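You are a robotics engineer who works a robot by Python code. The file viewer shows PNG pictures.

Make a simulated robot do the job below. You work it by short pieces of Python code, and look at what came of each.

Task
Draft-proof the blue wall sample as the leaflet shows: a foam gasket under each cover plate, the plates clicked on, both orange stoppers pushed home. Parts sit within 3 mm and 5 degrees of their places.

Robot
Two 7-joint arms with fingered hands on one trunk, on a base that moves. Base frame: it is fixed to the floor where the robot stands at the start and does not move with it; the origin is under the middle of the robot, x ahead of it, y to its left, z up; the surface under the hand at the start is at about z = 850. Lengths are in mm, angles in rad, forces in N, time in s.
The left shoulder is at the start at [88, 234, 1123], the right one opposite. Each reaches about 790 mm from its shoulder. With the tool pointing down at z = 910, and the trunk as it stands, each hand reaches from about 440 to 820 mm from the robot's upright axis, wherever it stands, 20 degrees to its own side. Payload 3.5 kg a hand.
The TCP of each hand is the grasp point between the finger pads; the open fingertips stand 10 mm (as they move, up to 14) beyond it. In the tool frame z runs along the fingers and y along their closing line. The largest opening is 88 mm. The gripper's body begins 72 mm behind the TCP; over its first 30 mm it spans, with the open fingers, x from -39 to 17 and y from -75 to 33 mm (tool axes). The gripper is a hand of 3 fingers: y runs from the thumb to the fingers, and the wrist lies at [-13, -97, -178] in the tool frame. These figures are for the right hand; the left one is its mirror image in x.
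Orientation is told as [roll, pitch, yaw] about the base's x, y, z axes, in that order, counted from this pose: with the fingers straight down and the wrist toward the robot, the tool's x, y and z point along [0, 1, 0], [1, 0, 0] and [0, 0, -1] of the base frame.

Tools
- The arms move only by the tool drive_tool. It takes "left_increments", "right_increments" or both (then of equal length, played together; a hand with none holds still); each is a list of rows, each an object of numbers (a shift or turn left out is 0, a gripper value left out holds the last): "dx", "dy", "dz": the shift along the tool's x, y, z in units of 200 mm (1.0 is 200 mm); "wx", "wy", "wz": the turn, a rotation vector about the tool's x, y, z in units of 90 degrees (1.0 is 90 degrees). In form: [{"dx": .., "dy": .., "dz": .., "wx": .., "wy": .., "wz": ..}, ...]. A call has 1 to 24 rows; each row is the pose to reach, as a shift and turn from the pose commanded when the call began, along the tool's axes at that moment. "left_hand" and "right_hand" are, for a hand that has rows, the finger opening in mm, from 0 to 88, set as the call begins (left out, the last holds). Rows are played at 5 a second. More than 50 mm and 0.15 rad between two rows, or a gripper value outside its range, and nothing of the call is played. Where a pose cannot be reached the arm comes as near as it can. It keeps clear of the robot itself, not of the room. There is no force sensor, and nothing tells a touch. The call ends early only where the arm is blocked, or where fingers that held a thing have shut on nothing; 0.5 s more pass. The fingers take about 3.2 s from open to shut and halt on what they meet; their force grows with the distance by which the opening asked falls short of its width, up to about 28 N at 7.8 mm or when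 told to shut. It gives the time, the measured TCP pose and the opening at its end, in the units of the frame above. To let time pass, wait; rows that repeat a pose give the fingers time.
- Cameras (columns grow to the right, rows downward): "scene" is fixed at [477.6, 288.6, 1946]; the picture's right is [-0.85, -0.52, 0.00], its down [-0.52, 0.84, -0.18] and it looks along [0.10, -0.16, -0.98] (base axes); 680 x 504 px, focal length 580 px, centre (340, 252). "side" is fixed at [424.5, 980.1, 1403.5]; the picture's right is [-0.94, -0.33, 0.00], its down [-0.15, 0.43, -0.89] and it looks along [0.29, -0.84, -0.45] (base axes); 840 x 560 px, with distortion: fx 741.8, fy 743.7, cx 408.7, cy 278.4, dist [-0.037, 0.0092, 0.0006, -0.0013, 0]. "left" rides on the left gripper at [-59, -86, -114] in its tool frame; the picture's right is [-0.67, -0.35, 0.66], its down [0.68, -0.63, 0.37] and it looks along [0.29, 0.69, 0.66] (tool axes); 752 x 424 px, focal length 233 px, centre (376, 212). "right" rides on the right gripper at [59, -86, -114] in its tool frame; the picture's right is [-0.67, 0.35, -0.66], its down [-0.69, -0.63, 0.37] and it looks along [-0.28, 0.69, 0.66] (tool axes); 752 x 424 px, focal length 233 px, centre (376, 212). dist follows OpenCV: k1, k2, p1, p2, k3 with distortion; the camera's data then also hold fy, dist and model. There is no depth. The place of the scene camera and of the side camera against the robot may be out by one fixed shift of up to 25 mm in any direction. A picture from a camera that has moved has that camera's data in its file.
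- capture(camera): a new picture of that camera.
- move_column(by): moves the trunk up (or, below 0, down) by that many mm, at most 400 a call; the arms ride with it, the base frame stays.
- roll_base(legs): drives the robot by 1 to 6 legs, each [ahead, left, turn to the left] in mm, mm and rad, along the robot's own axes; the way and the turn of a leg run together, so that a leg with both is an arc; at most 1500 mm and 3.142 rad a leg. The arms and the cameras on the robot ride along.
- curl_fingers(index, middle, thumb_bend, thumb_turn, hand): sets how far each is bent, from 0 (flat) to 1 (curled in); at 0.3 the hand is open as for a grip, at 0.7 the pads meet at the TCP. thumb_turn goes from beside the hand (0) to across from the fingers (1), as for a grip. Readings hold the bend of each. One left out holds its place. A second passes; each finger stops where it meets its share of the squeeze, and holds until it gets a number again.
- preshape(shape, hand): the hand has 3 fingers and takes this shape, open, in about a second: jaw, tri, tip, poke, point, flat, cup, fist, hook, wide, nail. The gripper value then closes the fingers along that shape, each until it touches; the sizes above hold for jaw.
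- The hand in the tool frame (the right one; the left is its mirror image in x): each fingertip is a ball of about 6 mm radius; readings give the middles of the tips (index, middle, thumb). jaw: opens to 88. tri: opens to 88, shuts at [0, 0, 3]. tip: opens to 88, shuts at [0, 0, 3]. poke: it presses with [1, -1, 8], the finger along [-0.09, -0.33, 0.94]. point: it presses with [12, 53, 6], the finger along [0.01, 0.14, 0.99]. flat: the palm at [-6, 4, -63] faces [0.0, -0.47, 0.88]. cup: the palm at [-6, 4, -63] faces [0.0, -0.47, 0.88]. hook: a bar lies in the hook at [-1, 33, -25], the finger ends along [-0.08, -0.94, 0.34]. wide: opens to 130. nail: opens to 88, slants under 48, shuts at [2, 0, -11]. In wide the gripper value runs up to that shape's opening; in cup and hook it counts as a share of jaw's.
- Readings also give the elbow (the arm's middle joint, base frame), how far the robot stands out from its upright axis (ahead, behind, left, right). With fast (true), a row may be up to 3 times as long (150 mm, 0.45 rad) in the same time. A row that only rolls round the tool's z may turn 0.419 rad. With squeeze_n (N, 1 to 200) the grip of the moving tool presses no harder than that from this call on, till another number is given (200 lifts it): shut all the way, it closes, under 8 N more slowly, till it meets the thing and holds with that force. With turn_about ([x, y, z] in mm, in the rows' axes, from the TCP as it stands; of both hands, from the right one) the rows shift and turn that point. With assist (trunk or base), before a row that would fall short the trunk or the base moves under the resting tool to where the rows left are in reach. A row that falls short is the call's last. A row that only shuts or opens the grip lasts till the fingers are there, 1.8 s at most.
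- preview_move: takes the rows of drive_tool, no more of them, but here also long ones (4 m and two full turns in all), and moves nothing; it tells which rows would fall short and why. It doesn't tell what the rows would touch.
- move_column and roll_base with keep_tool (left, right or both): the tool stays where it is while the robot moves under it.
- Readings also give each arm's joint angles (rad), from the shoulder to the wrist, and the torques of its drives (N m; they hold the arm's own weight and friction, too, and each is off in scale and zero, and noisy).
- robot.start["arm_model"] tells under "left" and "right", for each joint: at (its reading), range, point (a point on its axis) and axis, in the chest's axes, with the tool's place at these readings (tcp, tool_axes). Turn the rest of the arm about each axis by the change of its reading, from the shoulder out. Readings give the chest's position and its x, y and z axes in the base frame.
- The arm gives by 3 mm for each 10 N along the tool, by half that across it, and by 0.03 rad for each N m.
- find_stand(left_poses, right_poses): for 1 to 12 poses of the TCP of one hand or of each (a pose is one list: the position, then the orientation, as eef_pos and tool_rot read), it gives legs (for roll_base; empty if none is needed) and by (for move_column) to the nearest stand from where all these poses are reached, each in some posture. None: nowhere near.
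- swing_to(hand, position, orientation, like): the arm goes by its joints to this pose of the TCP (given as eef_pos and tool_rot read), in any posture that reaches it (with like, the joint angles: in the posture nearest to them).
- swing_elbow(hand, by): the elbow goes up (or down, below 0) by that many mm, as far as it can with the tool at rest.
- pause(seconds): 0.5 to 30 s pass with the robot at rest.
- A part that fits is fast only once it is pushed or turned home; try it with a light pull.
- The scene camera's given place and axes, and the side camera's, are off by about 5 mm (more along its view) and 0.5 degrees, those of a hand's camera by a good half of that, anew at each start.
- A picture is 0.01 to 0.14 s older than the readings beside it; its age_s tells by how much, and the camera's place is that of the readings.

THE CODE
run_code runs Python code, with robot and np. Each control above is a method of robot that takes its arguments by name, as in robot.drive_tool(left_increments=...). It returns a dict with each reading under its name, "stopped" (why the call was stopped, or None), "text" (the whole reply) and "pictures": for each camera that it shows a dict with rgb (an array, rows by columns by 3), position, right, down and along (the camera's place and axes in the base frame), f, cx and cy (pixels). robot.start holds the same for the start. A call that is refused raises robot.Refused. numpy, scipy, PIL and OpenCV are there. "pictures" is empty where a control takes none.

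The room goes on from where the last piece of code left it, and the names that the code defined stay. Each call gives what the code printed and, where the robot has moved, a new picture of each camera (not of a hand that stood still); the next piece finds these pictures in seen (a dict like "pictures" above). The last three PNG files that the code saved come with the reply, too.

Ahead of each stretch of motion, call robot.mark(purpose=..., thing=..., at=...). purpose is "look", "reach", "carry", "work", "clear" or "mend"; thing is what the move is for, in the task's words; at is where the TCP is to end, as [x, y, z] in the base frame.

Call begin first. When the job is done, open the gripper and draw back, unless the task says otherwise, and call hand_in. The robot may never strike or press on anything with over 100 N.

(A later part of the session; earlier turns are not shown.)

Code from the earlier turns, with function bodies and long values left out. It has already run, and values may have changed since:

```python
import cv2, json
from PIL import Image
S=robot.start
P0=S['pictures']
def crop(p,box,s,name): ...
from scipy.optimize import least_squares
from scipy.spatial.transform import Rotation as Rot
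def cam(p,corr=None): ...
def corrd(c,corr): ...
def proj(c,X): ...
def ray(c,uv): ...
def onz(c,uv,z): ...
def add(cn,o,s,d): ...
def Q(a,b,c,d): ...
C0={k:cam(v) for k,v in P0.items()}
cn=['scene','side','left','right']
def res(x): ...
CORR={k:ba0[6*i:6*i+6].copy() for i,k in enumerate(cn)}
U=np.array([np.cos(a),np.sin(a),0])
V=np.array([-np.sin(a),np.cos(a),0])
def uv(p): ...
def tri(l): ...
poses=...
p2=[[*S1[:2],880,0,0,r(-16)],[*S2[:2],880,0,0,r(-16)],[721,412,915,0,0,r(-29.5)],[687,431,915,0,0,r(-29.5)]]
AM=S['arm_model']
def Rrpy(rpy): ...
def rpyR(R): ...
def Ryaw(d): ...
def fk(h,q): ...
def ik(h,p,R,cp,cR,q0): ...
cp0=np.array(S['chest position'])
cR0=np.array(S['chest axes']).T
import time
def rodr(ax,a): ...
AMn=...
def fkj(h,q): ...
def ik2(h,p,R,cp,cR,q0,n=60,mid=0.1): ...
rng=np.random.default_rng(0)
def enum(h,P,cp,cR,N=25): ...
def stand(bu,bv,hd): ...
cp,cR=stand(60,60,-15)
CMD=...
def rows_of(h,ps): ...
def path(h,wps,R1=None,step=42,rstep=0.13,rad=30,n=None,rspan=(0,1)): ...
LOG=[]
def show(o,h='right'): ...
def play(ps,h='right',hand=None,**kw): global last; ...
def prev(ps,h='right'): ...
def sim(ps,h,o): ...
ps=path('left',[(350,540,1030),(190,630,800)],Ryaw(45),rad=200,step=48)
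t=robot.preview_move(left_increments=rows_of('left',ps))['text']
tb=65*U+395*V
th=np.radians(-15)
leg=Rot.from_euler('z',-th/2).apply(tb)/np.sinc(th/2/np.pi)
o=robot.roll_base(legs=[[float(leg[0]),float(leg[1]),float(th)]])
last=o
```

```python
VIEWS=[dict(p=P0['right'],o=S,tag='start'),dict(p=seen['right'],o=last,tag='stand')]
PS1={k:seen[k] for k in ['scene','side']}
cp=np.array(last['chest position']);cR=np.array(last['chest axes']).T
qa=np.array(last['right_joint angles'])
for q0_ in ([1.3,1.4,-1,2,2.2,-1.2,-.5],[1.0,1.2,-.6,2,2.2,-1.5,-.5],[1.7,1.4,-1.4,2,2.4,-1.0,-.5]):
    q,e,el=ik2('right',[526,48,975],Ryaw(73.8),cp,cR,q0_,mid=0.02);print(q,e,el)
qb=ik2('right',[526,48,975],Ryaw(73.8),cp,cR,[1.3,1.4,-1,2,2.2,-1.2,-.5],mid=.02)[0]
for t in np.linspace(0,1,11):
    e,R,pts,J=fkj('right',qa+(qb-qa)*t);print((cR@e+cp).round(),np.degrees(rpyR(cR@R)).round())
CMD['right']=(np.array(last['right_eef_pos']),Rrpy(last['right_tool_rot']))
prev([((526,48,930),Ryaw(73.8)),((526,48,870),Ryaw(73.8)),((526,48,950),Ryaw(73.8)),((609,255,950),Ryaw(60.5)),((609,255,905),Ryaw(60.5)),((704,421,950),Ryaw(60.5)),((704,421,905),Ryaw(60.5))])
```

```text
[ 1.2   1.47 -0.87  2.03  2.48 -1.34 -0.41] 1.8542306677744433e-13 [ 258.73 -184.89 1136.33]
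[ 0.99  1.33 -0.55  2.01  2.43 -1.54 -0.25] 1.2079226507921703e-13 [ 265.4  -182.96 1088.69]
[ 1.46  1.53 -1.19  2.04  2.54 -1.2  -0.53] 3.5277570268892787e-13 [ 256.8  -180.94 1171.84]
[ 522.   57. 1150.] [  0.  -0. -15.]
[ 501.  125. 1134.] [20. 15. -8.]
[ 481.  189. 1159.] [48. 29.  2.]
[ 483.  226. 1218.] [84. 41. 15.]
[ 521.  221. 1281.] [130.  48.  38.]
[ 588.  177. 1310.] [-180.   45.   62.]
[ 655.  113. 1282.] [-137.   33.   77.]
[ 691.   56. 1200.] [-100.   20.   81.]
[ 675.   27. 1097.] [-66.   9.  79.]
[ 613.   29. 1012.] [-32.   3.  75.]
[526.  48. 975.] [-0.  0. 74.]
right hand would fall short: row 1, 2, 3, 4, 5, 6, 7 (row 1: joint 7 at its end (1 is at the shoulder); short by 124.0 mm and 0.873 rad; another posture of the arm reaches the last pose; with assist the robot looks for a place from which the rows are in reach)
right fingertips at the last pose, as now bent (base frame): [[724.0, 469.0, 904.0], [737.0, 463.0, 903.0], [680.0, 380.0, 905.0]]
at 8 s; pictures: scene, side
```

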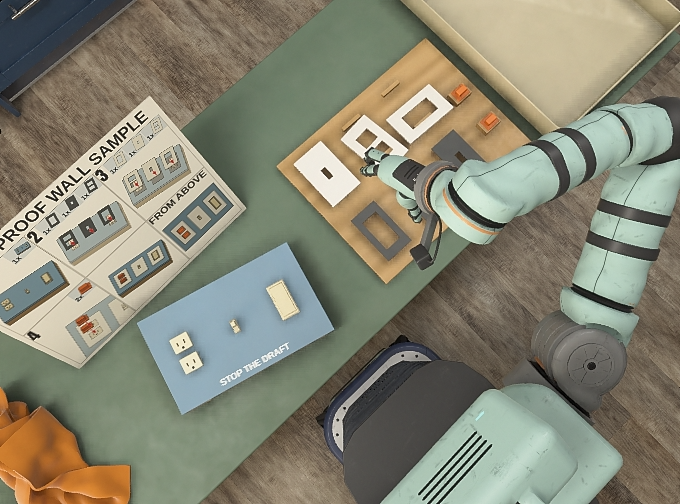

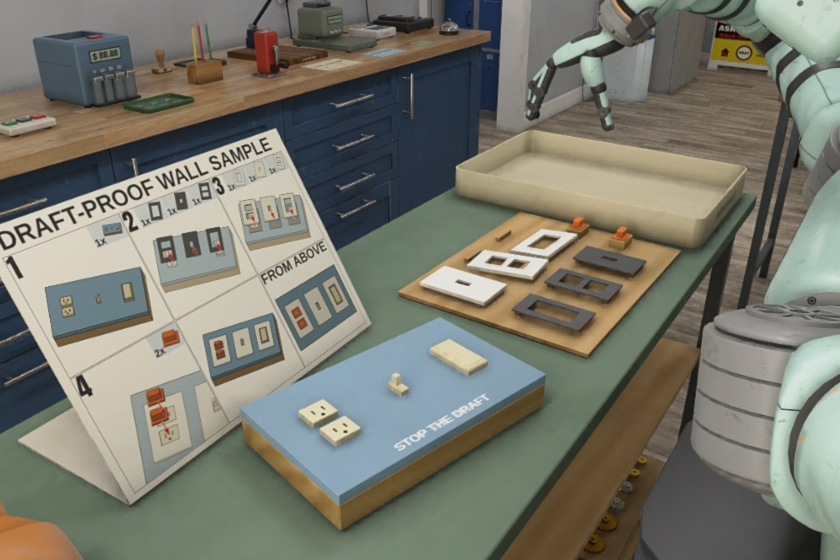

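```python
robot.mark(purpose='reach',thing='foam gasket for the rocker switch',at=[526,48,870])
try:
    o=robot.swing_to(hand='right',position=[526,48,975],orientation=[0,0,float(np.radians(73.8))],like=[float(x) for x in qb])
    CMD['right']=(np.array([526,48,975.]),Ryaw(73.8));last=o;LOG.append(o);print(o['text'])
except robot.Refused as e: print('refused',e)
```

```text
t: 12.2
left_eef_pos: [517.0, 920.0, 802.5]
left_tool_rot: [-0.004, 0.003, 0.521]
left_gripper_width: 87.5
left_shape: jaw
left_bend: [0.3, 0.3, 0.3, 0.97]
left_fingertips: [[-5.6, 48.6, 1.3], [8.5, 49.8, 2.9], [0.6, -50.2, 1.0]]
left_joint angles: [1.611, 2.506, -2.426, 2.009, 0.522, -0.349, 1.6]
left_joint torques: [-1.43, 0.57, 4.32, -0.22, -0.03, 0.0, 0.12]
left_elbow: [238.4, 844.5, 1195.2]
right_eef_pos: [526.4, 48.4, 974.9]
right_tool_rot: [-0.003, 0.001, 1.284]
right_gripper_width: 87.7
right_shape: jaw
right_bend: [0.3, 0.3, 0.3, 0.97]
right_fingertips: [[5.3, 48.5, 2.2], [-10.1, 49.7, 3.7], [0.3, -49.5, 0.8]]
right_joint angles: [1.201, 1.487, -0.855, 2.046, 2.487, -1.325, -0.408]
right_joint torques: [9.35, 5.35, 5.88, -0.1, 0.31, 0.29, 0.04]
right_elbow: [254.5, -183.5, 1141.5]
trunk travel left (down, up): [-190.0, 264.0]
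robot x, y, heading: [173.5, 360.1, -0.265]
stands out: [490.0, 249.0, 687.0, 571.0]
chest position: [199.5, 353.4, 1108.8]
chest axes: [[0.9484, -0.2557, -0.1875], [0.2602, 0.9655, -0.0005], [0.1812, -0.0483, 0.9823]]
at 12 s; pictures: scene, right, side
```

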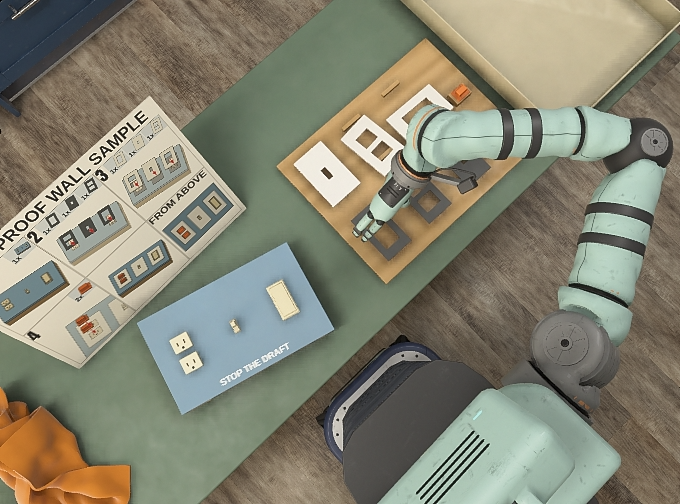

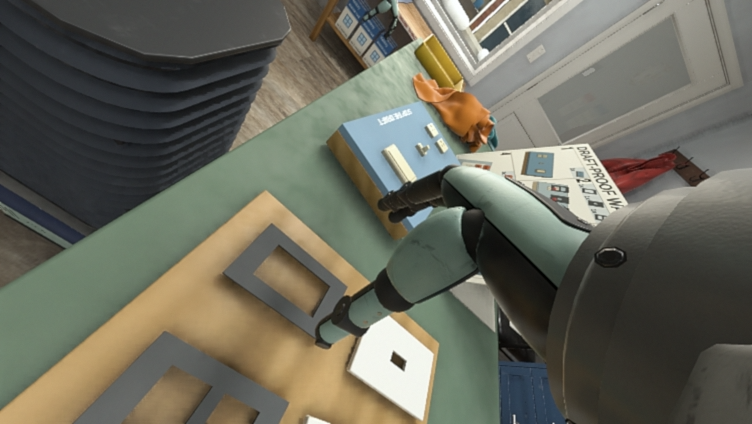

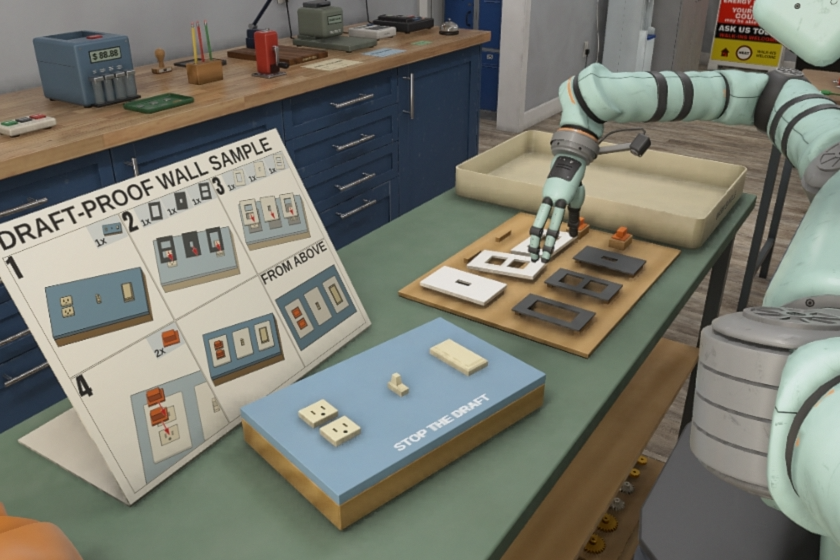

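```python
from scipy.ndimage import map_coordinates
VIEWS.append(dict(p=seen['right'],o=last,tag='aboveGR'))
# rect: (name,cx,cy,L,W,ztop,zbot,hole)
DIM=dict(gL=104,gW=58.7,gT=2.5,pL=114,pW=70,pT=5,grL=70,grW=36,gtL=27,gtW=13,gdL=31,gdW=36,prL=68,prW=35,ptL=25,ptW=12,pdL=30,pdW=35,dx=19.5,
         rL=66,rW=33,rH=8,oL=28,oW=33,oH=9,tL=23,tW=10,tH=8,sp=95,wL=180,wW=300,wx=0,bL=311,bW=403)
def rects(k,D):
    if k[0] in 'GP':
        a=k[0].lower();b=a+k[1].lower();T=D[a+'T'];r=[('o',0,0,D[a+'L'],D[a+'W'],0,-T,0)]
        if k[1]=='D': r+=[('h1',D['dx'],0,D[b+'L'],D[b+'W'],0,-T,1),('h2',-D['dx'],0,D[b+'L'],D[b+'W'],0,-T,1)]
        else: r+=[('h1',0,0,D[b+'L'],D[b+'W'],0,-T,1)]
        return r
    if k=='W': return [('o',D['wx'],0,D['wL'],D['wW'],0,-12,0),('r',0,-D['sp'],D['rL'],D['rW'],D['rH'],0,0),('t',0,0,D['tL'],D['tW'],D['tH'],0,0),('o1',D['dx'],D['sp'],D['oL'],D['oW'],D['oH'],0,0),('o2',-D['dx'],D['sp'],D['oL'],D['oW'],D['oH'],0,0)]
    if k=='B': return [('o',0,0,D['bL'],D['bW'],0,-4,0)]
    if k[0]=='S': return [('f',0,0,D['sL'],D['sW'],0,-D['sT'],0),('k',0,0,D['kL'],D['kW'],D['kH'],0,0)]
SN=np.array([[1,0],[0,1],[-1,0],[0,-1]],float);ST=np.array([[0,1],[1,0],[0,1],[1,0]],float)
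def loc(k,D,E):  # E: rect idx, side, bottom?, t
    r=np.array([x[1:] for x in rects(k,D)],float)[E[:,0].astype(int)];s=E[:,1].astype(int)
    xy=r[:,:2]+(SN[s]+ST[s]*E[:,3:4])*r[:,2:4]/2
    return np.c_[xy,np.where(E[:,2]>0,r[:,5],r[:,4])]
def PR_(po): return Rot.from_euler('xyz',po[3:],degrees=True).as_matrix()
def wor(po,X): return np.asarray(X,float)@PR_(po).T+po[:3]
def edges(c,k,po,D,sr=2.5,mask=None,only=None,thr=8,bottom=True,topfront=False,spc=2.5):
    im=c['rgb'].astype(float);H,Wd=im.shape[:2];cl=PR_(po).T@(c['t']-po[:3]);E=[]
    for i,r in enumerate(rects(k,D)):
        if only and r[0] not in only: continue
        for s in range(4):
            e=loc(k,D,np.array([[i,s,0,-1],[i,s,0,1.]]));n=SN[s]*(-1 if r[7] else 1)
            vis=n@(cl[:2]-e.mean(0)[:2])>0
            w=wor(po,e)
            if (((w-c['t'])@c['R'][2])<20).all():continue
            l=min(np.linalg.norm(np.diff(proj(c,w),axis=0)),400);N=int(min(l/spc,40))
            if N<2:continue
            m=max(.06,4/l)
            if m>.7:continue
            bs=[0] if not vis else ([1] if bottom and k[0] in 'GP' else [])+([0] if (topfront or k=='W') else [])
            for b in bs: E+=[[i,s,b,t] for t in np.linspace(-1+m,1-m,N)]
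    if not E:return None
    E=np.array(E,float);Xw=wor(po,loc(k,D,E));p=proj(c,Xw);E2=E.copy();E2[:,3]+=.01
    t=proj(c,wor(po,loc(k,D,E2)))-p;t/=np.linalg.norm(t,axis=1)[:,None];n=np.c_[-t[:,1],t[:,0]]
    ok=(p[:,0]>4)&(p[:,0]<Wd-4)&(p[:,1]>4)&(p[:,1]<H-4)&((Xw-c['t'])@c['R'][2]>20)
    if mask is not None: ok&=~mask[np.clip(p[:,1].astype(int),0,H-1),np.clip(p[:,0].astype(int),0,Wd-1)]
    E,p,n,t=E[ok],p[ok],n[ok],t[ok]
    if len(E)==0:return None
    d=np.arange(-sr-1.5,sr+1.51,.125);pr=0
    for a in (-1,-.5,0,.5,1):
        q=p[:,None]+d[None,:,None]*n[:,None]+a*t[:,None]-.5
        pr=pr+np.stack([map_coordinates(im[...,j],[q[...,1],q[...,0]],order=1,mode='nearest') for j in range(3)],-1)/5
    from scipy.ndimage import gaussian_filter1d
    g=np.linalg.norm(gaussian_filter1d(pr,4,axis=1,order=1),axis=2)*8
    g=g[:,12:-12];d=d[12:-12];j=g.argmax(1);gm=g.max(1)
    ok=(gm>thr)&(j>0)&(j<len(d)-1)
    if not ok.any():return None
    return dict(E=E[ok],q=(p+d[j][:,None]*n)[ok],n=n[ok],k=k)
def eres(c,m,po,D): return ((proj(c,wor(po,loc(m['k'],D,m['E'])))-m['q'])*m['n']).sum(1)
def pmask(polys,shape=(424,752)):
    m=np.zeros(shape,np.uint8)
    for p in polys: cv2.fillPoly(m,[np.array(p,np.int32)],1)
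    return m>0
HM=pmask([[(372,198),(410,178),(455,158),(520,175),(590,215),(640,190),(752,160),(752,424),(545,424),(540,365),(478,280),(415,312),(375,330),(325,355),(308,340),(312,318),(345,290),(380,265),(400,232),(380,225)]])
def draw(c,objs,box,s,name,D=None,ms=None,pts=None):
    D=D or DIM;x0,y0,x1,y1=box
    im=cv2.resize(np.ascontiguousarray(c['rgb'][y0:y1,x0:x1]),None,fx=s,fy=s,interpolation=cv2.INTER_CUBIC)
    f=lambda p:tuple(np.clip(np.round((p-[x0,y0])*s-.5),-1e5,1e5).astype(int).tolist())
    for k,po in objs:
        for i,r in enumerate(rects(k,D)):
            for sd in range(4):
                w=wor(po,loc(k,D,np.array([[i,sd,0,-1],[i,sd,0,1.]])))
                if (((w-c['t'])@c['R'][2])<10).any():continue
                p=proj(c,w);cv2.line(im,f(p[0]),f(p[1]),(255,0,0) if k!='W' else (0,0,255),1,cv2.LINE_AA)
    for m in ms or []:
        for q in m['q']: cv2.circle(im,f(q),1,(0,255,0),-1)
    for X_,r in pts or []:
        cv2.circle(im,f(proj(c,X_)),int(s*r*c['f']/((X_-c['t'])@c['R'][2])),(255,255,0),1,cv2.LINE_AA)
    Image.fromarray(im).save(name)
OB=dict(B=[559.4,-108.8,854,0,0,-16.2],PT=[671.1,6,866.8,0,0,-16.2],PD=[623.3,-90.9,865.5,0,3.6,-10.6],PR=[580.4,-193,864.9,6.4,0,72.4],GT=[466.9,-155.2,866,0,0,-16.2],GD=[496.5,-53.1,866,0,0,-16.2],GR=[525.9,48.2,866,0,0,-16.2],W=[656.7,338.2,894.7,0,0,-29.5])
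OB={k:np.array(v,float) for k,v in OB.items()}
print(wor(OB['PR'],[[0,-35,0],[0,35,0]]))
VW=[dict(cn='scene',p=P0['scene'],ob=['B','PT','PD','PR','GT','GD'],mask=pmask([[(280,235),(440,235),(440,504),(330,504),(330,300)]],(504,680))),
    dict(cn='scene',p=PS1['scene'],ob=['GR','W','PT'],mask=None),
    dict(cn='side',p=P0['side'],ob=list(OB),mask=None),
    dict(cn='left',p=P0['left'],ob=list(OB),mask=HM[:,::-1]),
    ]+[dict(cn='right',p=v['p'],ob=list(OB),mask=HM) for v in VIEWS]
for v in VW:v['d']=np.zeros(6)
def vcam(v): return corrd(cam(v['p'],CORR[v['cn']]),v['d'])
def BA(VW,free=None,srs=(3,2,1.5),dk=None):
    ks=[k for k in OB if any(k in v['ob'] for v in VW)];dk=list(DIM) if dk is None else dk;hv=[v for v in VW if v['cn'] in('left','right')];D0=dict(DIM)
    for v in VW:v['c0']=cam(v['p'])
    for sr in srs:
        for v in VW:
            c=vcam(v);v['m']=[m for m in [edges(c,k,OB[k],DIM,sr,v['mask'],only=v.get('only',{}).get(k)) for k in v['ob']] if m]
        def un(x):
            i=0
            for k in cn:CORR[k]=x[i:i+6].copy();i+=6
            for v in hv:v['d']=x[i:i+6].copy();i+=6
            for k in ks:OB[k]=x[i:i+6].copy();i+=6
            for k in dk:DIM[k]=x[i];i+=1
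        def f(x):
            un(x);r=[]
            for v in VW:
                c=corrd(corrd(v['c0'],CORR[v['cn']]),v['d'])
                for m in v['m']:
                    e=eres(c,m,OB[m['k']],DIM)/.3;r.append(np.sign(e)*np.sqrt(np.log1p(e*e))*.5)
            sh=[C0[k]['R'].T@CORR[k][:3] for k in('scene','side')]
            r+=[(sh[0]-sh[1])/7,(sh[0]+sh[1])/30,CORR['scene'][3:]/.4,CORR['side'][3:]/.4]+[CORR[k]/[1.8,1.8,2.5,.2,.2,.2] for k in('left','right')]+[v['d']/[.4,.4,.4,.1,.1,.1] for v in hv]
            r+=[OB[k][3:5]/.03 for k in ks if k in('B','W','PT','GT','GD','GR')]+[np.array([(DIM[k]-D0[k])/2 for k in dk])]
            return np.concatenate(r)
        x0=np.concatenate([CORR[k] for k in cn]+[v['d'] for v in hv]+[OB[k] for k in ks]+[[DIM[k] for k in dk]])
        s=least_squares(f,x0,max_nfev=12,x_scale='jac');un(s.x)
    for k in cn:print(k,CORR[k])
    for v in VW:print(v['cn'],v['d'],np.median(abs(np.concatenate([eres(vcam(v),m,OB[m['k']],DIM) for m in v['m']]))).round(2))
    for k in ks:print(k,OB[k])
    print({k:round(float(v),2) for k,v in DIM.items()})
t=time.time();BA(VW);print(time.time()-t)
draw(vcam(VW[-1]),OB.items(),(60,90,480,424),3,'a.png',ms=VW[-1]['m'])
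draw(vcam(VW[-2]),OB.items(),(0,0,440,424),3,'b.png',ms=VW[-2]['m'])
draw(vcam(VW[2]),OB.items(),(230,200,700,520),3,'c.png',ms=VW[2]['m'])
```

```text
[[ 613.55 -203.52  861.  ]
 [ 547.25 -182.48  868.8 ]]
scene [ 7.88  3.86 14.43  0.31 -0.14 -0.34]
side [ 7.82 17.42  3.03 -0.    0.11 -0.21]
left [ 0.98 -1.87 -4.73  0.15 -0.09 -0.04]
right [-0.39  1.76  1.56 -0.08 -0.1  -0.1 ]
scene [0. 0. 0. 0. 0. 0.] 0.11
scene [0. 0. 0. 0. 0. 0.] 0.11
side [0. 0. 0. 0. 0. 0.] 0.12
left [ 0.05 -0.09 -0.12  0.04 -0.02 -0.01] 0.12
right [ 0.13  0.07 -0.09 -0.   -0.02  0.05] 0.12
right [-0.19 -0.03 -0.04 -0.03  0.07 -0.1 ] 0.12
right [ 0.05  0.05  0.16  0.01 -0.07  0.02] 0.12
B [ 557.15 -109.75  857.71    0.01   -0.    -16.29]
PT [668.67   3.88 870.23   0.     0.   -16.3 ]
PD [621.2  -92.6  868.68   0.58   3.6  -10.32]
PR [ 578.24 -194.27  868.52    6.62   -0.18   72.46]
GT [ 465.13 -156.25  869.57   -0.     -0.    -16.26]
GD [494.66 -55.06 869.84  -0.     0.   -16.27]
GR [524.05  45.98 869.96  -0.01   0.   -16.23]
W [654.55 335.14 897.08  -0.01  -0.   -29.64]
{'gL': 104.55, 'gW': 59.16, 'gT': -0.5, 'pL': 114.26, 'pW': 70.62, 'pT': 0.23, 'grL': 67.42, 'grW': 34.27, 'gtL': 25.71, 'gtW': 11.7, 'gdL': 29.42, 'gdW': 34.26, 'prL': 65.94, 'prW': 33.95, 'ptL': 23.7, 'ptW': 10.72, 'pdL': 28.32, 'pdW': 32.14, 'dx': 19.54, 'rL': 66.07, 'rW': 32.69, 'rH': 7.49, 'oL': 27.89, 'oW': 32.88, 'oH': 8.5, 'tL': 24.07, 'tW': 11.3, 'tH': 7.21, 'sp': 95.22, 'wL': 180.41, 'wW': 300.87, 'wx': 0.19, 'bL': 310.47, 'bW': 400.62}
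16.301833391189575
at 12 s; pictures: a.png, b.png, c.png
```

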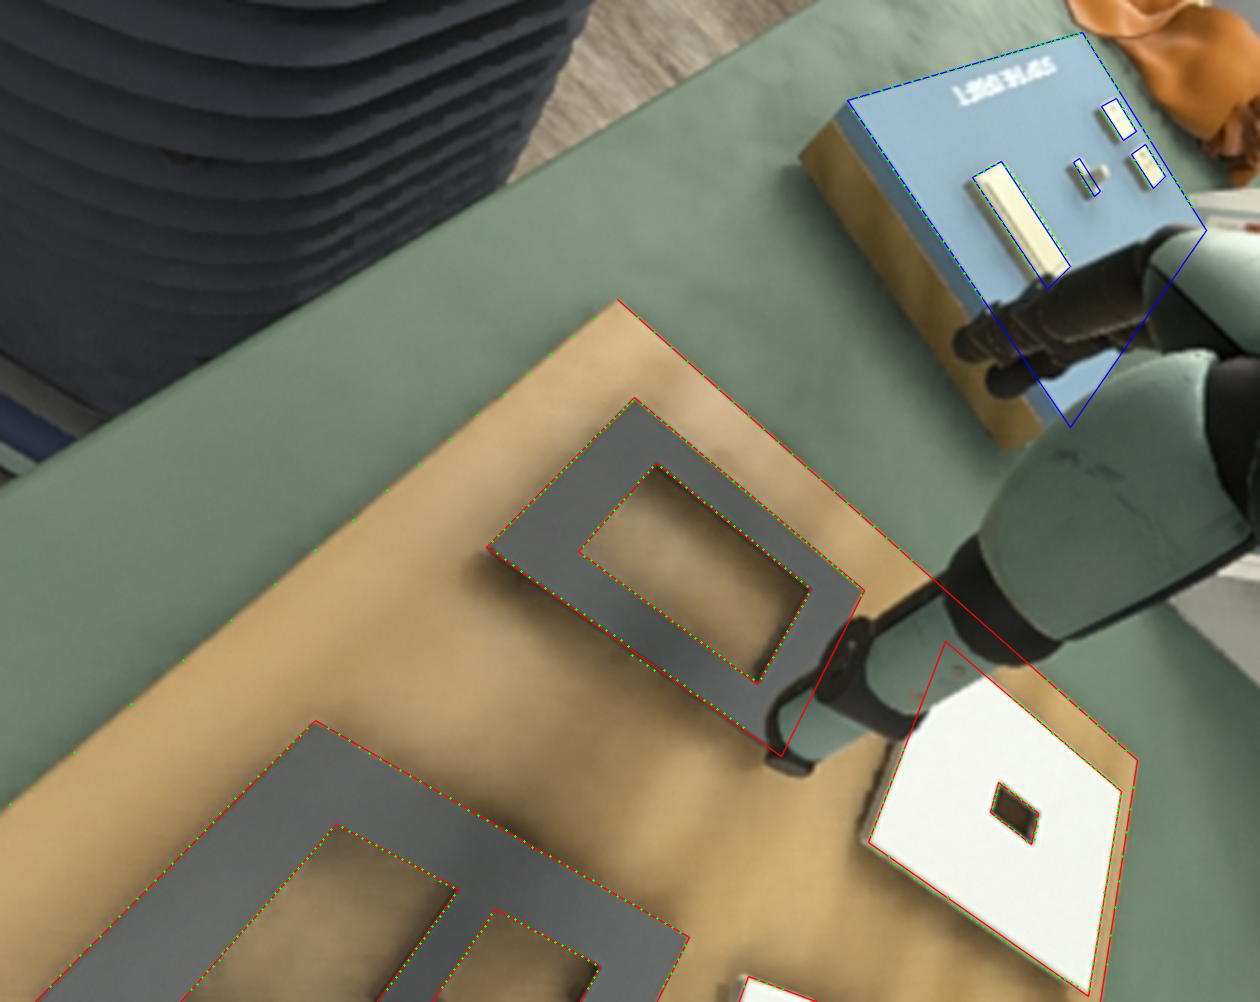

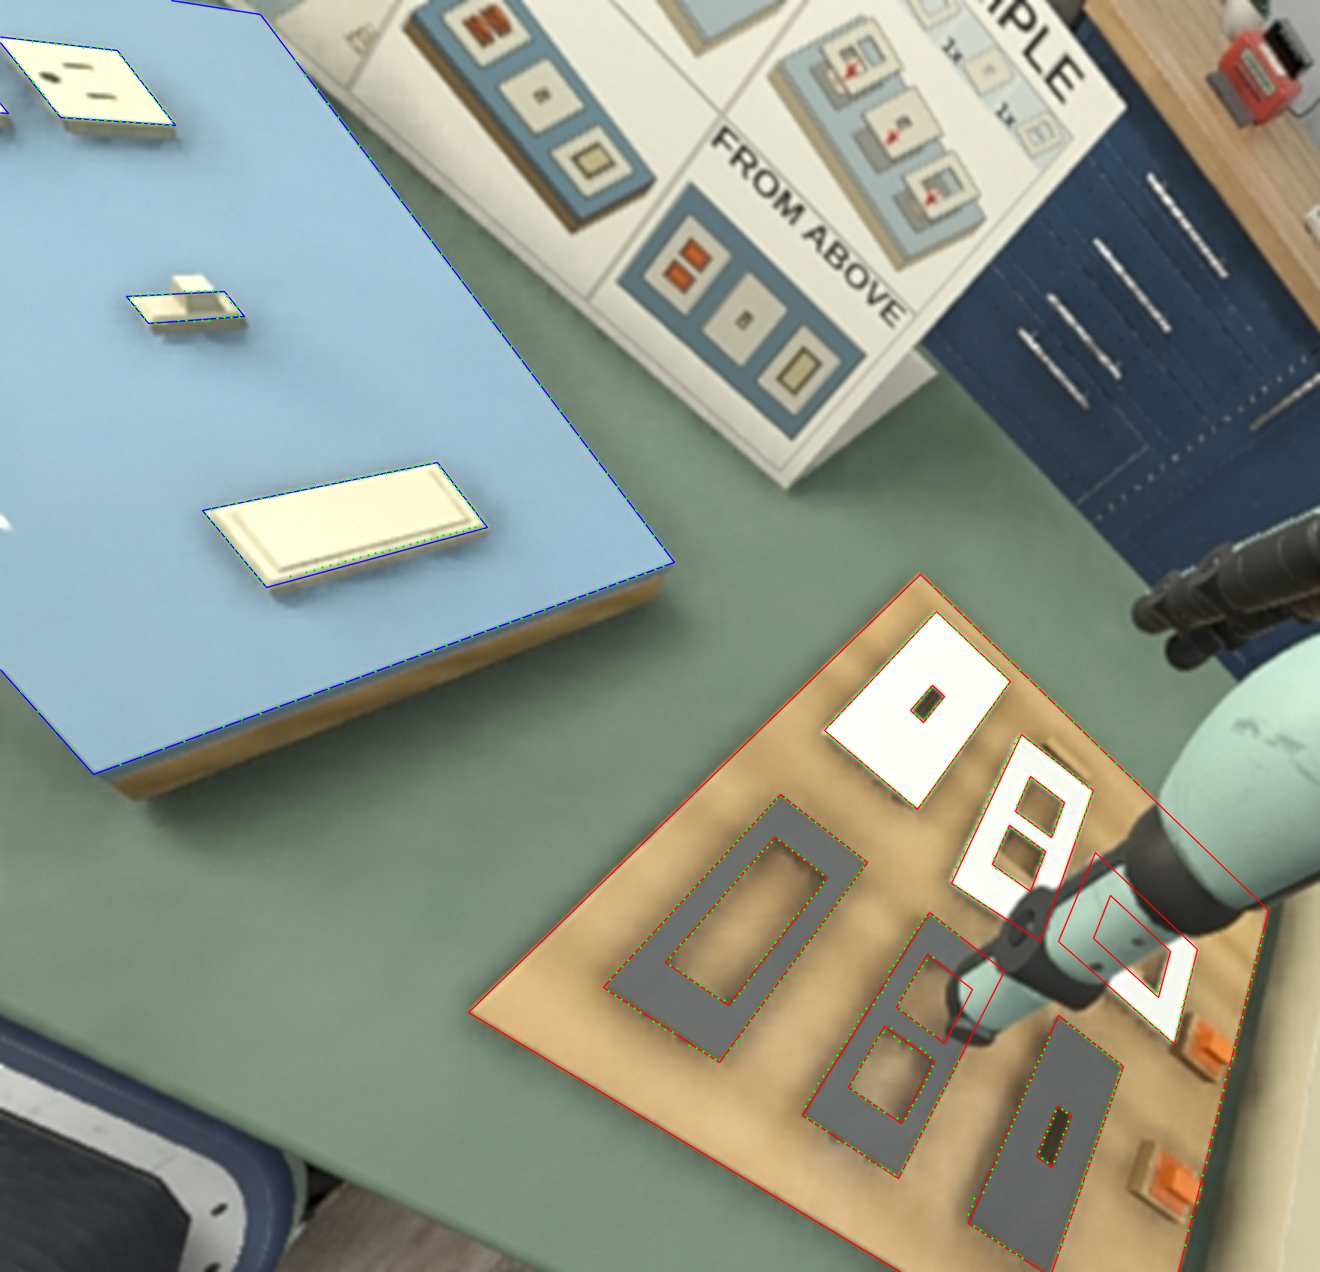

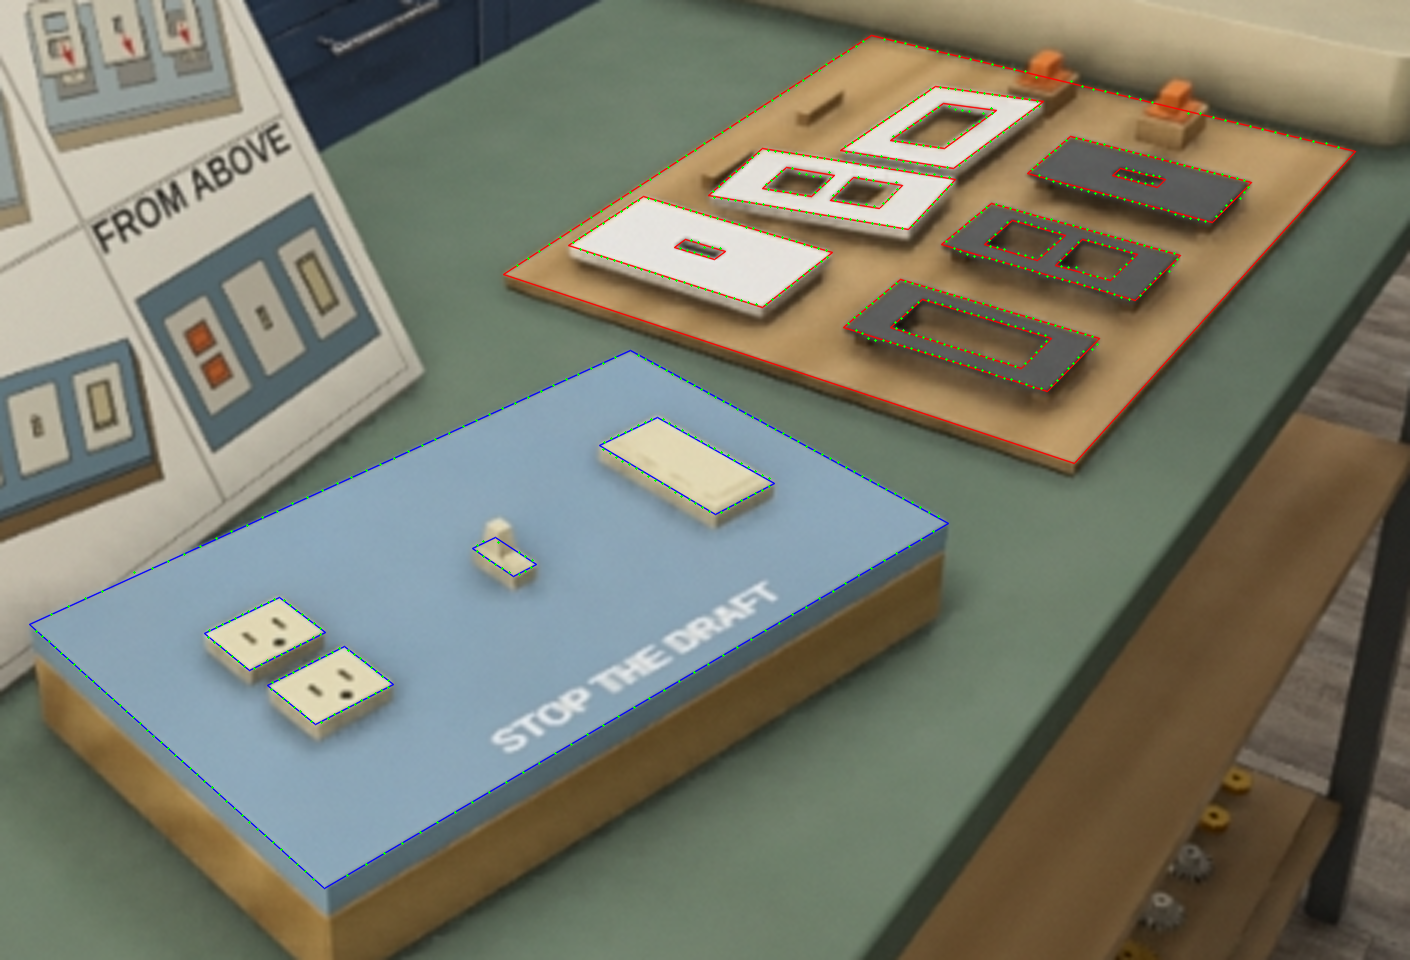

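```python
def tool(o,h='right'): return np.array(o[h+'_eef_pos'],float),Rrpy(o[h+'_tool_rot'])
def tips(o,h='right'):
    p,R=tool(o,h);return np.array(o[h+'_fingertips'])@R.T+p
def around(c,X,hw,hh):
    u=proj(c,X);H,Wd=c['rgb'].shape[:2];x0=int(np.clip(u[0]-hw,0,Wd-2*hw));y0=int(np.clip(u[1]-hh,0,H-2*hh));return (x0,y0,x0+2*hw,y0+2*hh)
PS2={k:seen[k] for k in ['scene','side']}
c=vcam(VW[-1]);draw(c,[],(295,170,435,365),7,'a.png',pts=[(x,6) for x in tips(last)])
ims=[]
for p,o,h in [(P0['side'],S,'left'),(PS1['side'],VIEWS[1]['o'],'right'),(PS2['side'],last,'right')]:
    c=cam(p,CORR['side']);b=around(c,tool(o,h)[0],60,22);print(b);draw(c,[],b,10,'t.png',pts=[(x,6) for x in tips(o,h)]);ims.append(np.array(Image.open('t.png')))
import os;os.remove('t.png')
Image.fromarray(np.vstack(ims)).save('b.png')
for v in VIEWS:
    p,R=tool(v['o']);c=cam(v['p']);print(R.T@(c['t']-p),(c['R']@R).round(4).tolist())
```

```text
(469, 138, 589, 182)
(508, 97, 628, 141)
(498, 221, 618, 265)
[  56.67  -86.1  -114.71] [[-0.6713, 0.3477, -0.6545], [-0.684, -0.6308, 0.3664], [-0.2854, 0.6937, 0.6613]]
[  58.86  -85.84 -115.71] [[-0.669, 0.3481, -0.6567], [-0.6858, -0.6299, 0.3646], [-0.2868, 0.6943, 0.6601]]
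[  59.5   -88.14 -114.29] [[-0.6687, 0.3499, -0.6561], [-0.687, -0.6281, 0.3653], [-0.2843, 0.695, 0.6604]]
at 12 s; pictures: a.png, b.png
```

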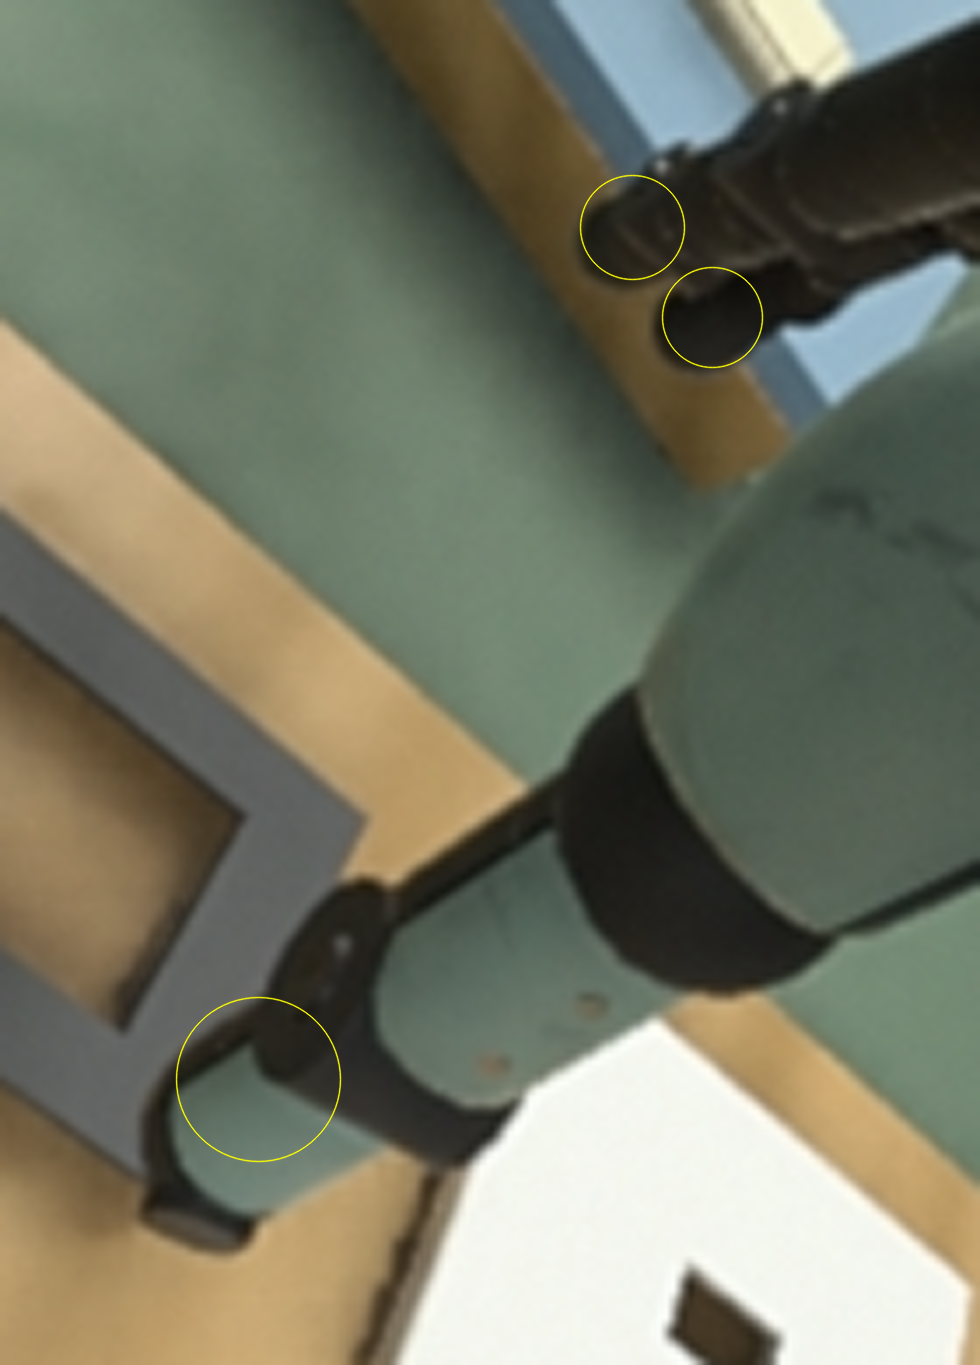

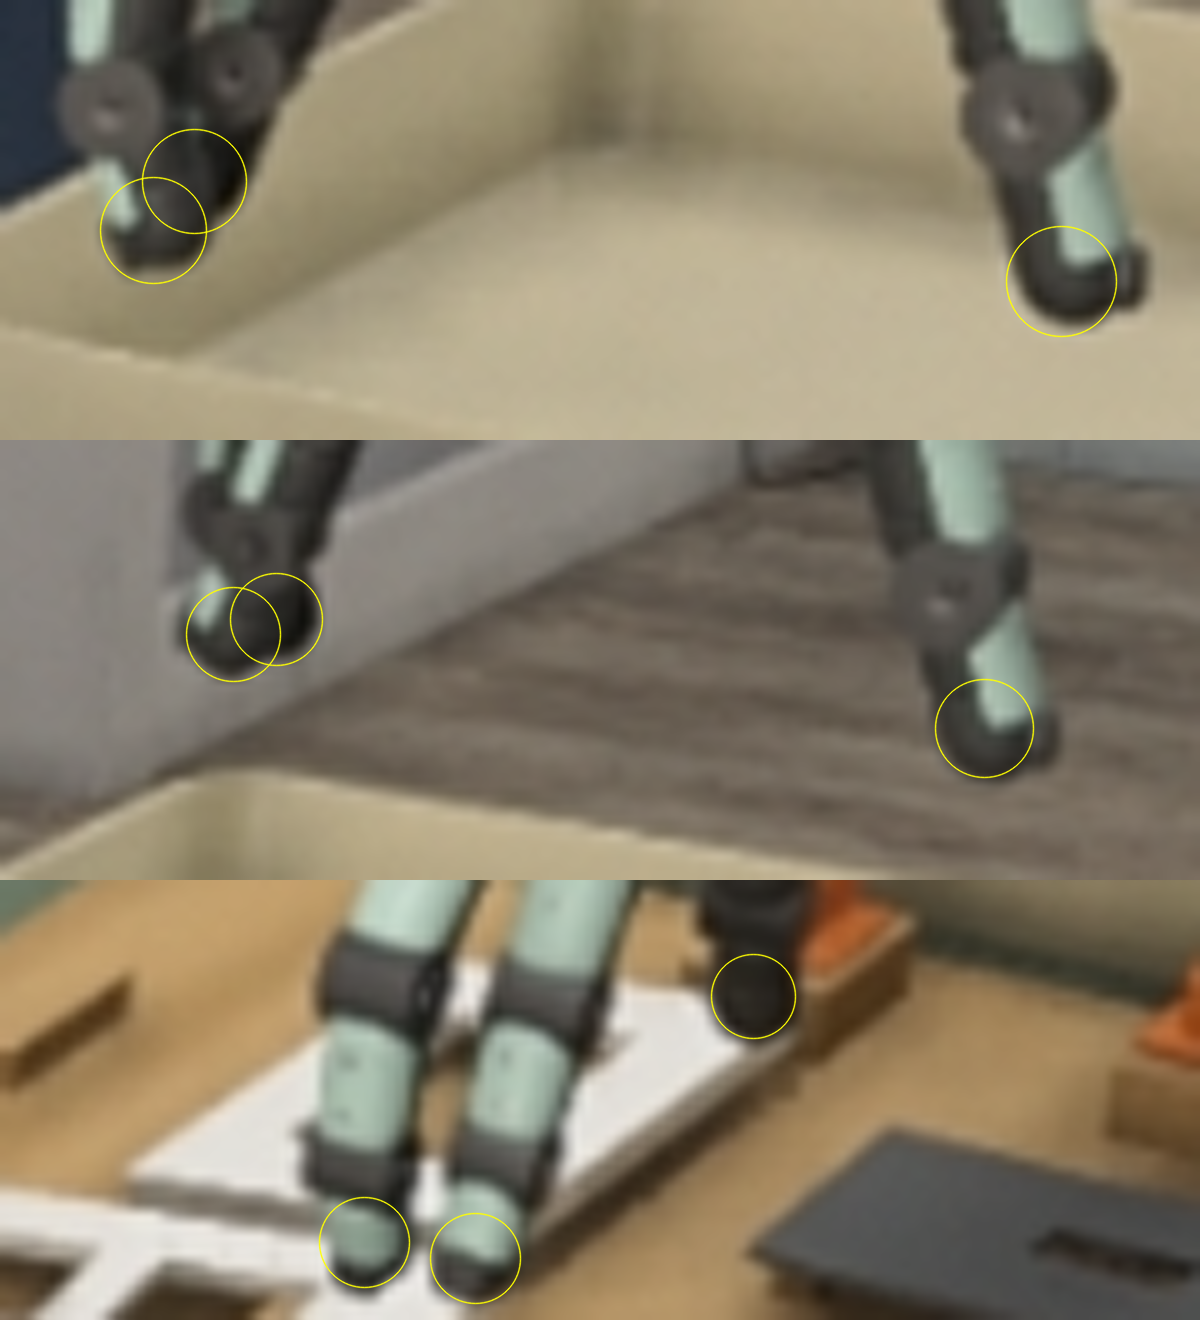

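```python
o=robot.capture(camera='right');print(o['text']);print(o.keys())
for oo in [S]+LOG+[o]:
    for h in ['left','right']:
        if h in oo['pictures'] and h+'_eef_pos' in oo:
            p,R=tool(oo,h);c=cam(oo['pictures'][h]);nom=np.array([59 if h=='right' else -59,-86,-114])
            print(oo['t'],h,R.T@(c['t']-p),'world off',c['t']-p-R@nom,c['t'])
print([v['p']['position'] for v in VIEWS],o['pictures']['right']['position'])
```

```text
taken
dict_keys(['stopped', 'text', 'taken', 'pictures'])
0.0 left [ -57.51  -86.7  -114.84] world off [-0.7   1.49  0.84] [ 462.9  130.5 1247.1]
0.0 right [  56.67  -86.1  -114.71] world off [-0.1  -2.33  0.71] [ 336.6 -142.2 1262.8]
[array([ 336.6, -142.2, 1262.8]), array([ 459.1,  133.7, 1263.5]), array([ 444.1,  -19.1, 1089.1])] [ 444.1  -19.1 1089.1]
at 12 s; pictures: none, as the robot has not moved
```

```python
robot.mark(purpose='reach',thing='foam gasket for the rocker switch',at=[524.5,46.5,872])
o=play(path('right',[(524.5,46.5,895)],step=25),hand=70)
print(o['pictures'].keys())
p,R=tool(o)
if 'right' in o['pictures']:
    c=cam(o['pictures']['right']);print(R.T@(c['t']-p))
```

```text
t 14.3 stopped None | pos [524.5, 45.1, 894.3] rot [ 0.   -0.06 73.74] w 69.0 tips [[5.0, 41.0, 2.6], [-9.6, 41.0, 3.3], [0.6, -42.8, 1.4]]
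   cmd [524.5  46.5 895. ] [ 0.   0.  73.8] q [1.028, 1.422, -0.892, 2.042, 2.3, -1.185, -0.524] tq [9.16, 6.46, 5.95, 0.51, 0.31, 0.22, 0.04] elbow [256.1, -185.9, 1099.4]
dict_keys([])
at 14 s; pictures: scene, right, side
```

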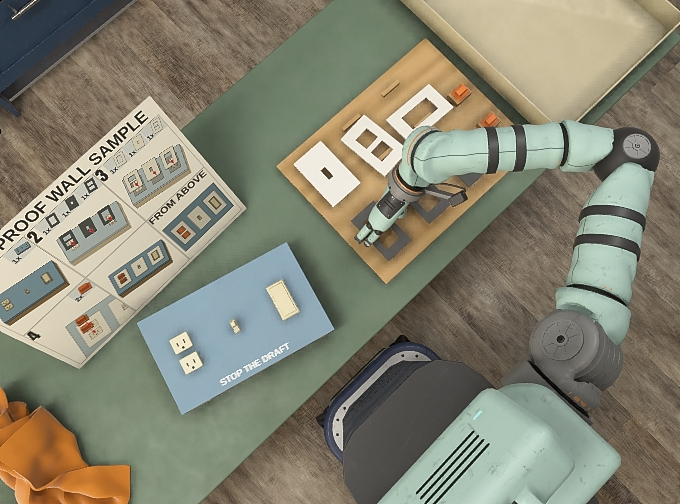

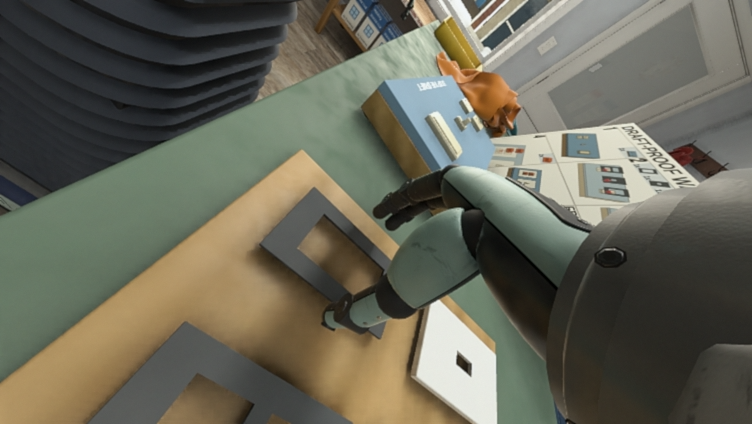

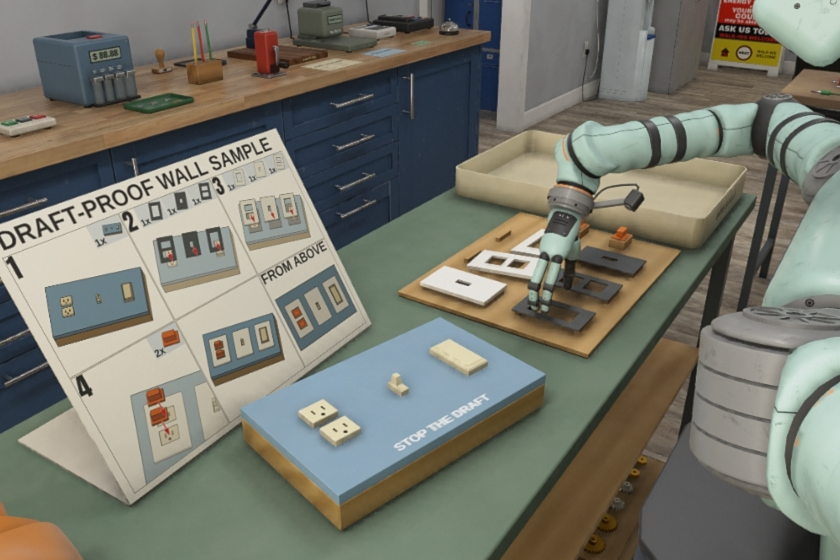

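```python
VIEWS.append(dict(p=seen['right'],o=last,tag='nearGR'));PS3={k:seen[k] for k in ['scene','side']}
for v in VIEWS:
    p,R=tool(v['o']);c=cam(v['p']);oo=v['o']
    e,Rf,_,_=fkj('right',np.array(oo['right_joint angles']));cR=np.array(oo['chest axes']).T
    print(R.T@(c['t']-p),'world off',c['t']-p-R@[59,-86,-114],'fk-eef',cR@e+oo['chest position']-p)
HM=pmask([(lambda a:a)([(368,210),(408,175),(455,158),(520,175),(590,215),(640,190),(752,160),(752,424),(545,424),(540,365),(478,280),(415,322),(375,335),(325,355),(308,340),(312,312),(345,287),(380,265),(395,238),(375,228)])])
VW.append(dict(cn='right',p=seen['right'],ob=['B','GR','GD','PT','W'],mask=HM,d=np.zeros(6),only={'W':['o']}))
BA(VW)
c=vcam(VW[-1]);draw(c,OB.items(),(245,170,445,355),6,'a.png',pts=[(x,6) for x in tips(last)])
c=cam(seen['side'],CORR['side']);draw(c,[],around(c,tool(last)[0],55,40),11,'b.png',pts=[(x,6) for x in tips(last)])
crop(seen['right'],(80,290,510,424),3,'c.png')
```

```text
[  56.67  -86.1  -114.71] world off [-0.1  -2.33  0.71] fk-eef [-3.98 -1.26  2.41]
[  58.86  -85.84 -115.71] world off [ 0.12 -0.18  1.71] fk-eef [-4.24  1.75  2.88]
[  59.5   -88.14 -114.29] world off [-1.09 -1.91  0.29] fk-eef [-2.5   0.92  0.96]
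[  58.95  -83.85 -115.18] world off [0.65 2.05 1.19] fk-eef [-2.06  2.02  2.38]
scene [ 7.74  4.58 13.68  0.32 -0.12 -0.36]
side [ 7.27 17.8   1.72 -0.    0.1  -0.23]
left [ 0.44 -1.14 -4.67  0.14 -0.08 -0.06]
right [-1.14  1.4   0.86 -0.09 -0.14 -0.13]
scene [0. 0. 0. 0. 0. 0.] 0.11
scene [0. 0. 0. 0. 0. 0.] 0.11
side [0. 0. 0. 0. 0. 0.] 0.12
left [ 0.02 -0.06 -0.12  0.04 -0.02 -0.01] 0.12
right [ 0.04  0.04  0.05 -0.   -0.01  0.06] 0.12
right [-0.2   0.   -0.03 -0.03  0.1  -0.1 ] 0.12
right [ 0.62 -0.34  1.26  0.   -0.09  0.04] 0.13
right [-0.51  0.36 -1.26  0.01 -0.04 -0.03] 0.15
B [ 556.99 -108.79  857.67    0.01   -0.    -16.33]
PT [668.59   4.9  870.14  -0.01   0.   -16.36]
PD [621.06 -91.64 868.52   0.38   3.6  -10.37]
PR [ 578.04 -193.32  868.37    6.37   -0.16   72.47]
GT [ 464.94 -155.29  869.48   -0.     -0.    -16.25]
GD [494.51 -54.1  869.71  -0.01   0.   -16.27]
GR [523.92  47.   869.89  -0.01   0.   -16.27]
W [654.61 336.27 897.1    0.01  -0.01 -29.65]
{'gL': 104.62, 'gW': 59.16, 'gT': -0.51, 'pL': 114.47, 'pW': 70.55, 'pT': -0.05, 'grL': 67.38, 'grW': 34.22, 'gtL': 25.42, 'gtW': 11.61, 'gdL': 29.38, 'gdW': 34.3, 'prL': 65.83, 'prW': 33.63, 'ptL': 23.14, 'ptW': 10.66, 'pdL': 28.14, 'pdW': 31.96, 'dx': 19.56, 'rL': 66.11, 'rW': 32.61, 'rH': 7.55, 'oL': 27.91, 'oW': 32.9, 'oH': 8.48, 'tL': 24.19, 'tW': 11.37, 'tH': 7.19, 'sp': 95.27, 'wL': 180.5, 'wW': 301.08, 'wx': 0.17, 'bL': 310.66, 'bW': 400.68}
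at 14 s; pictures: a.png, b.png, c.png
```

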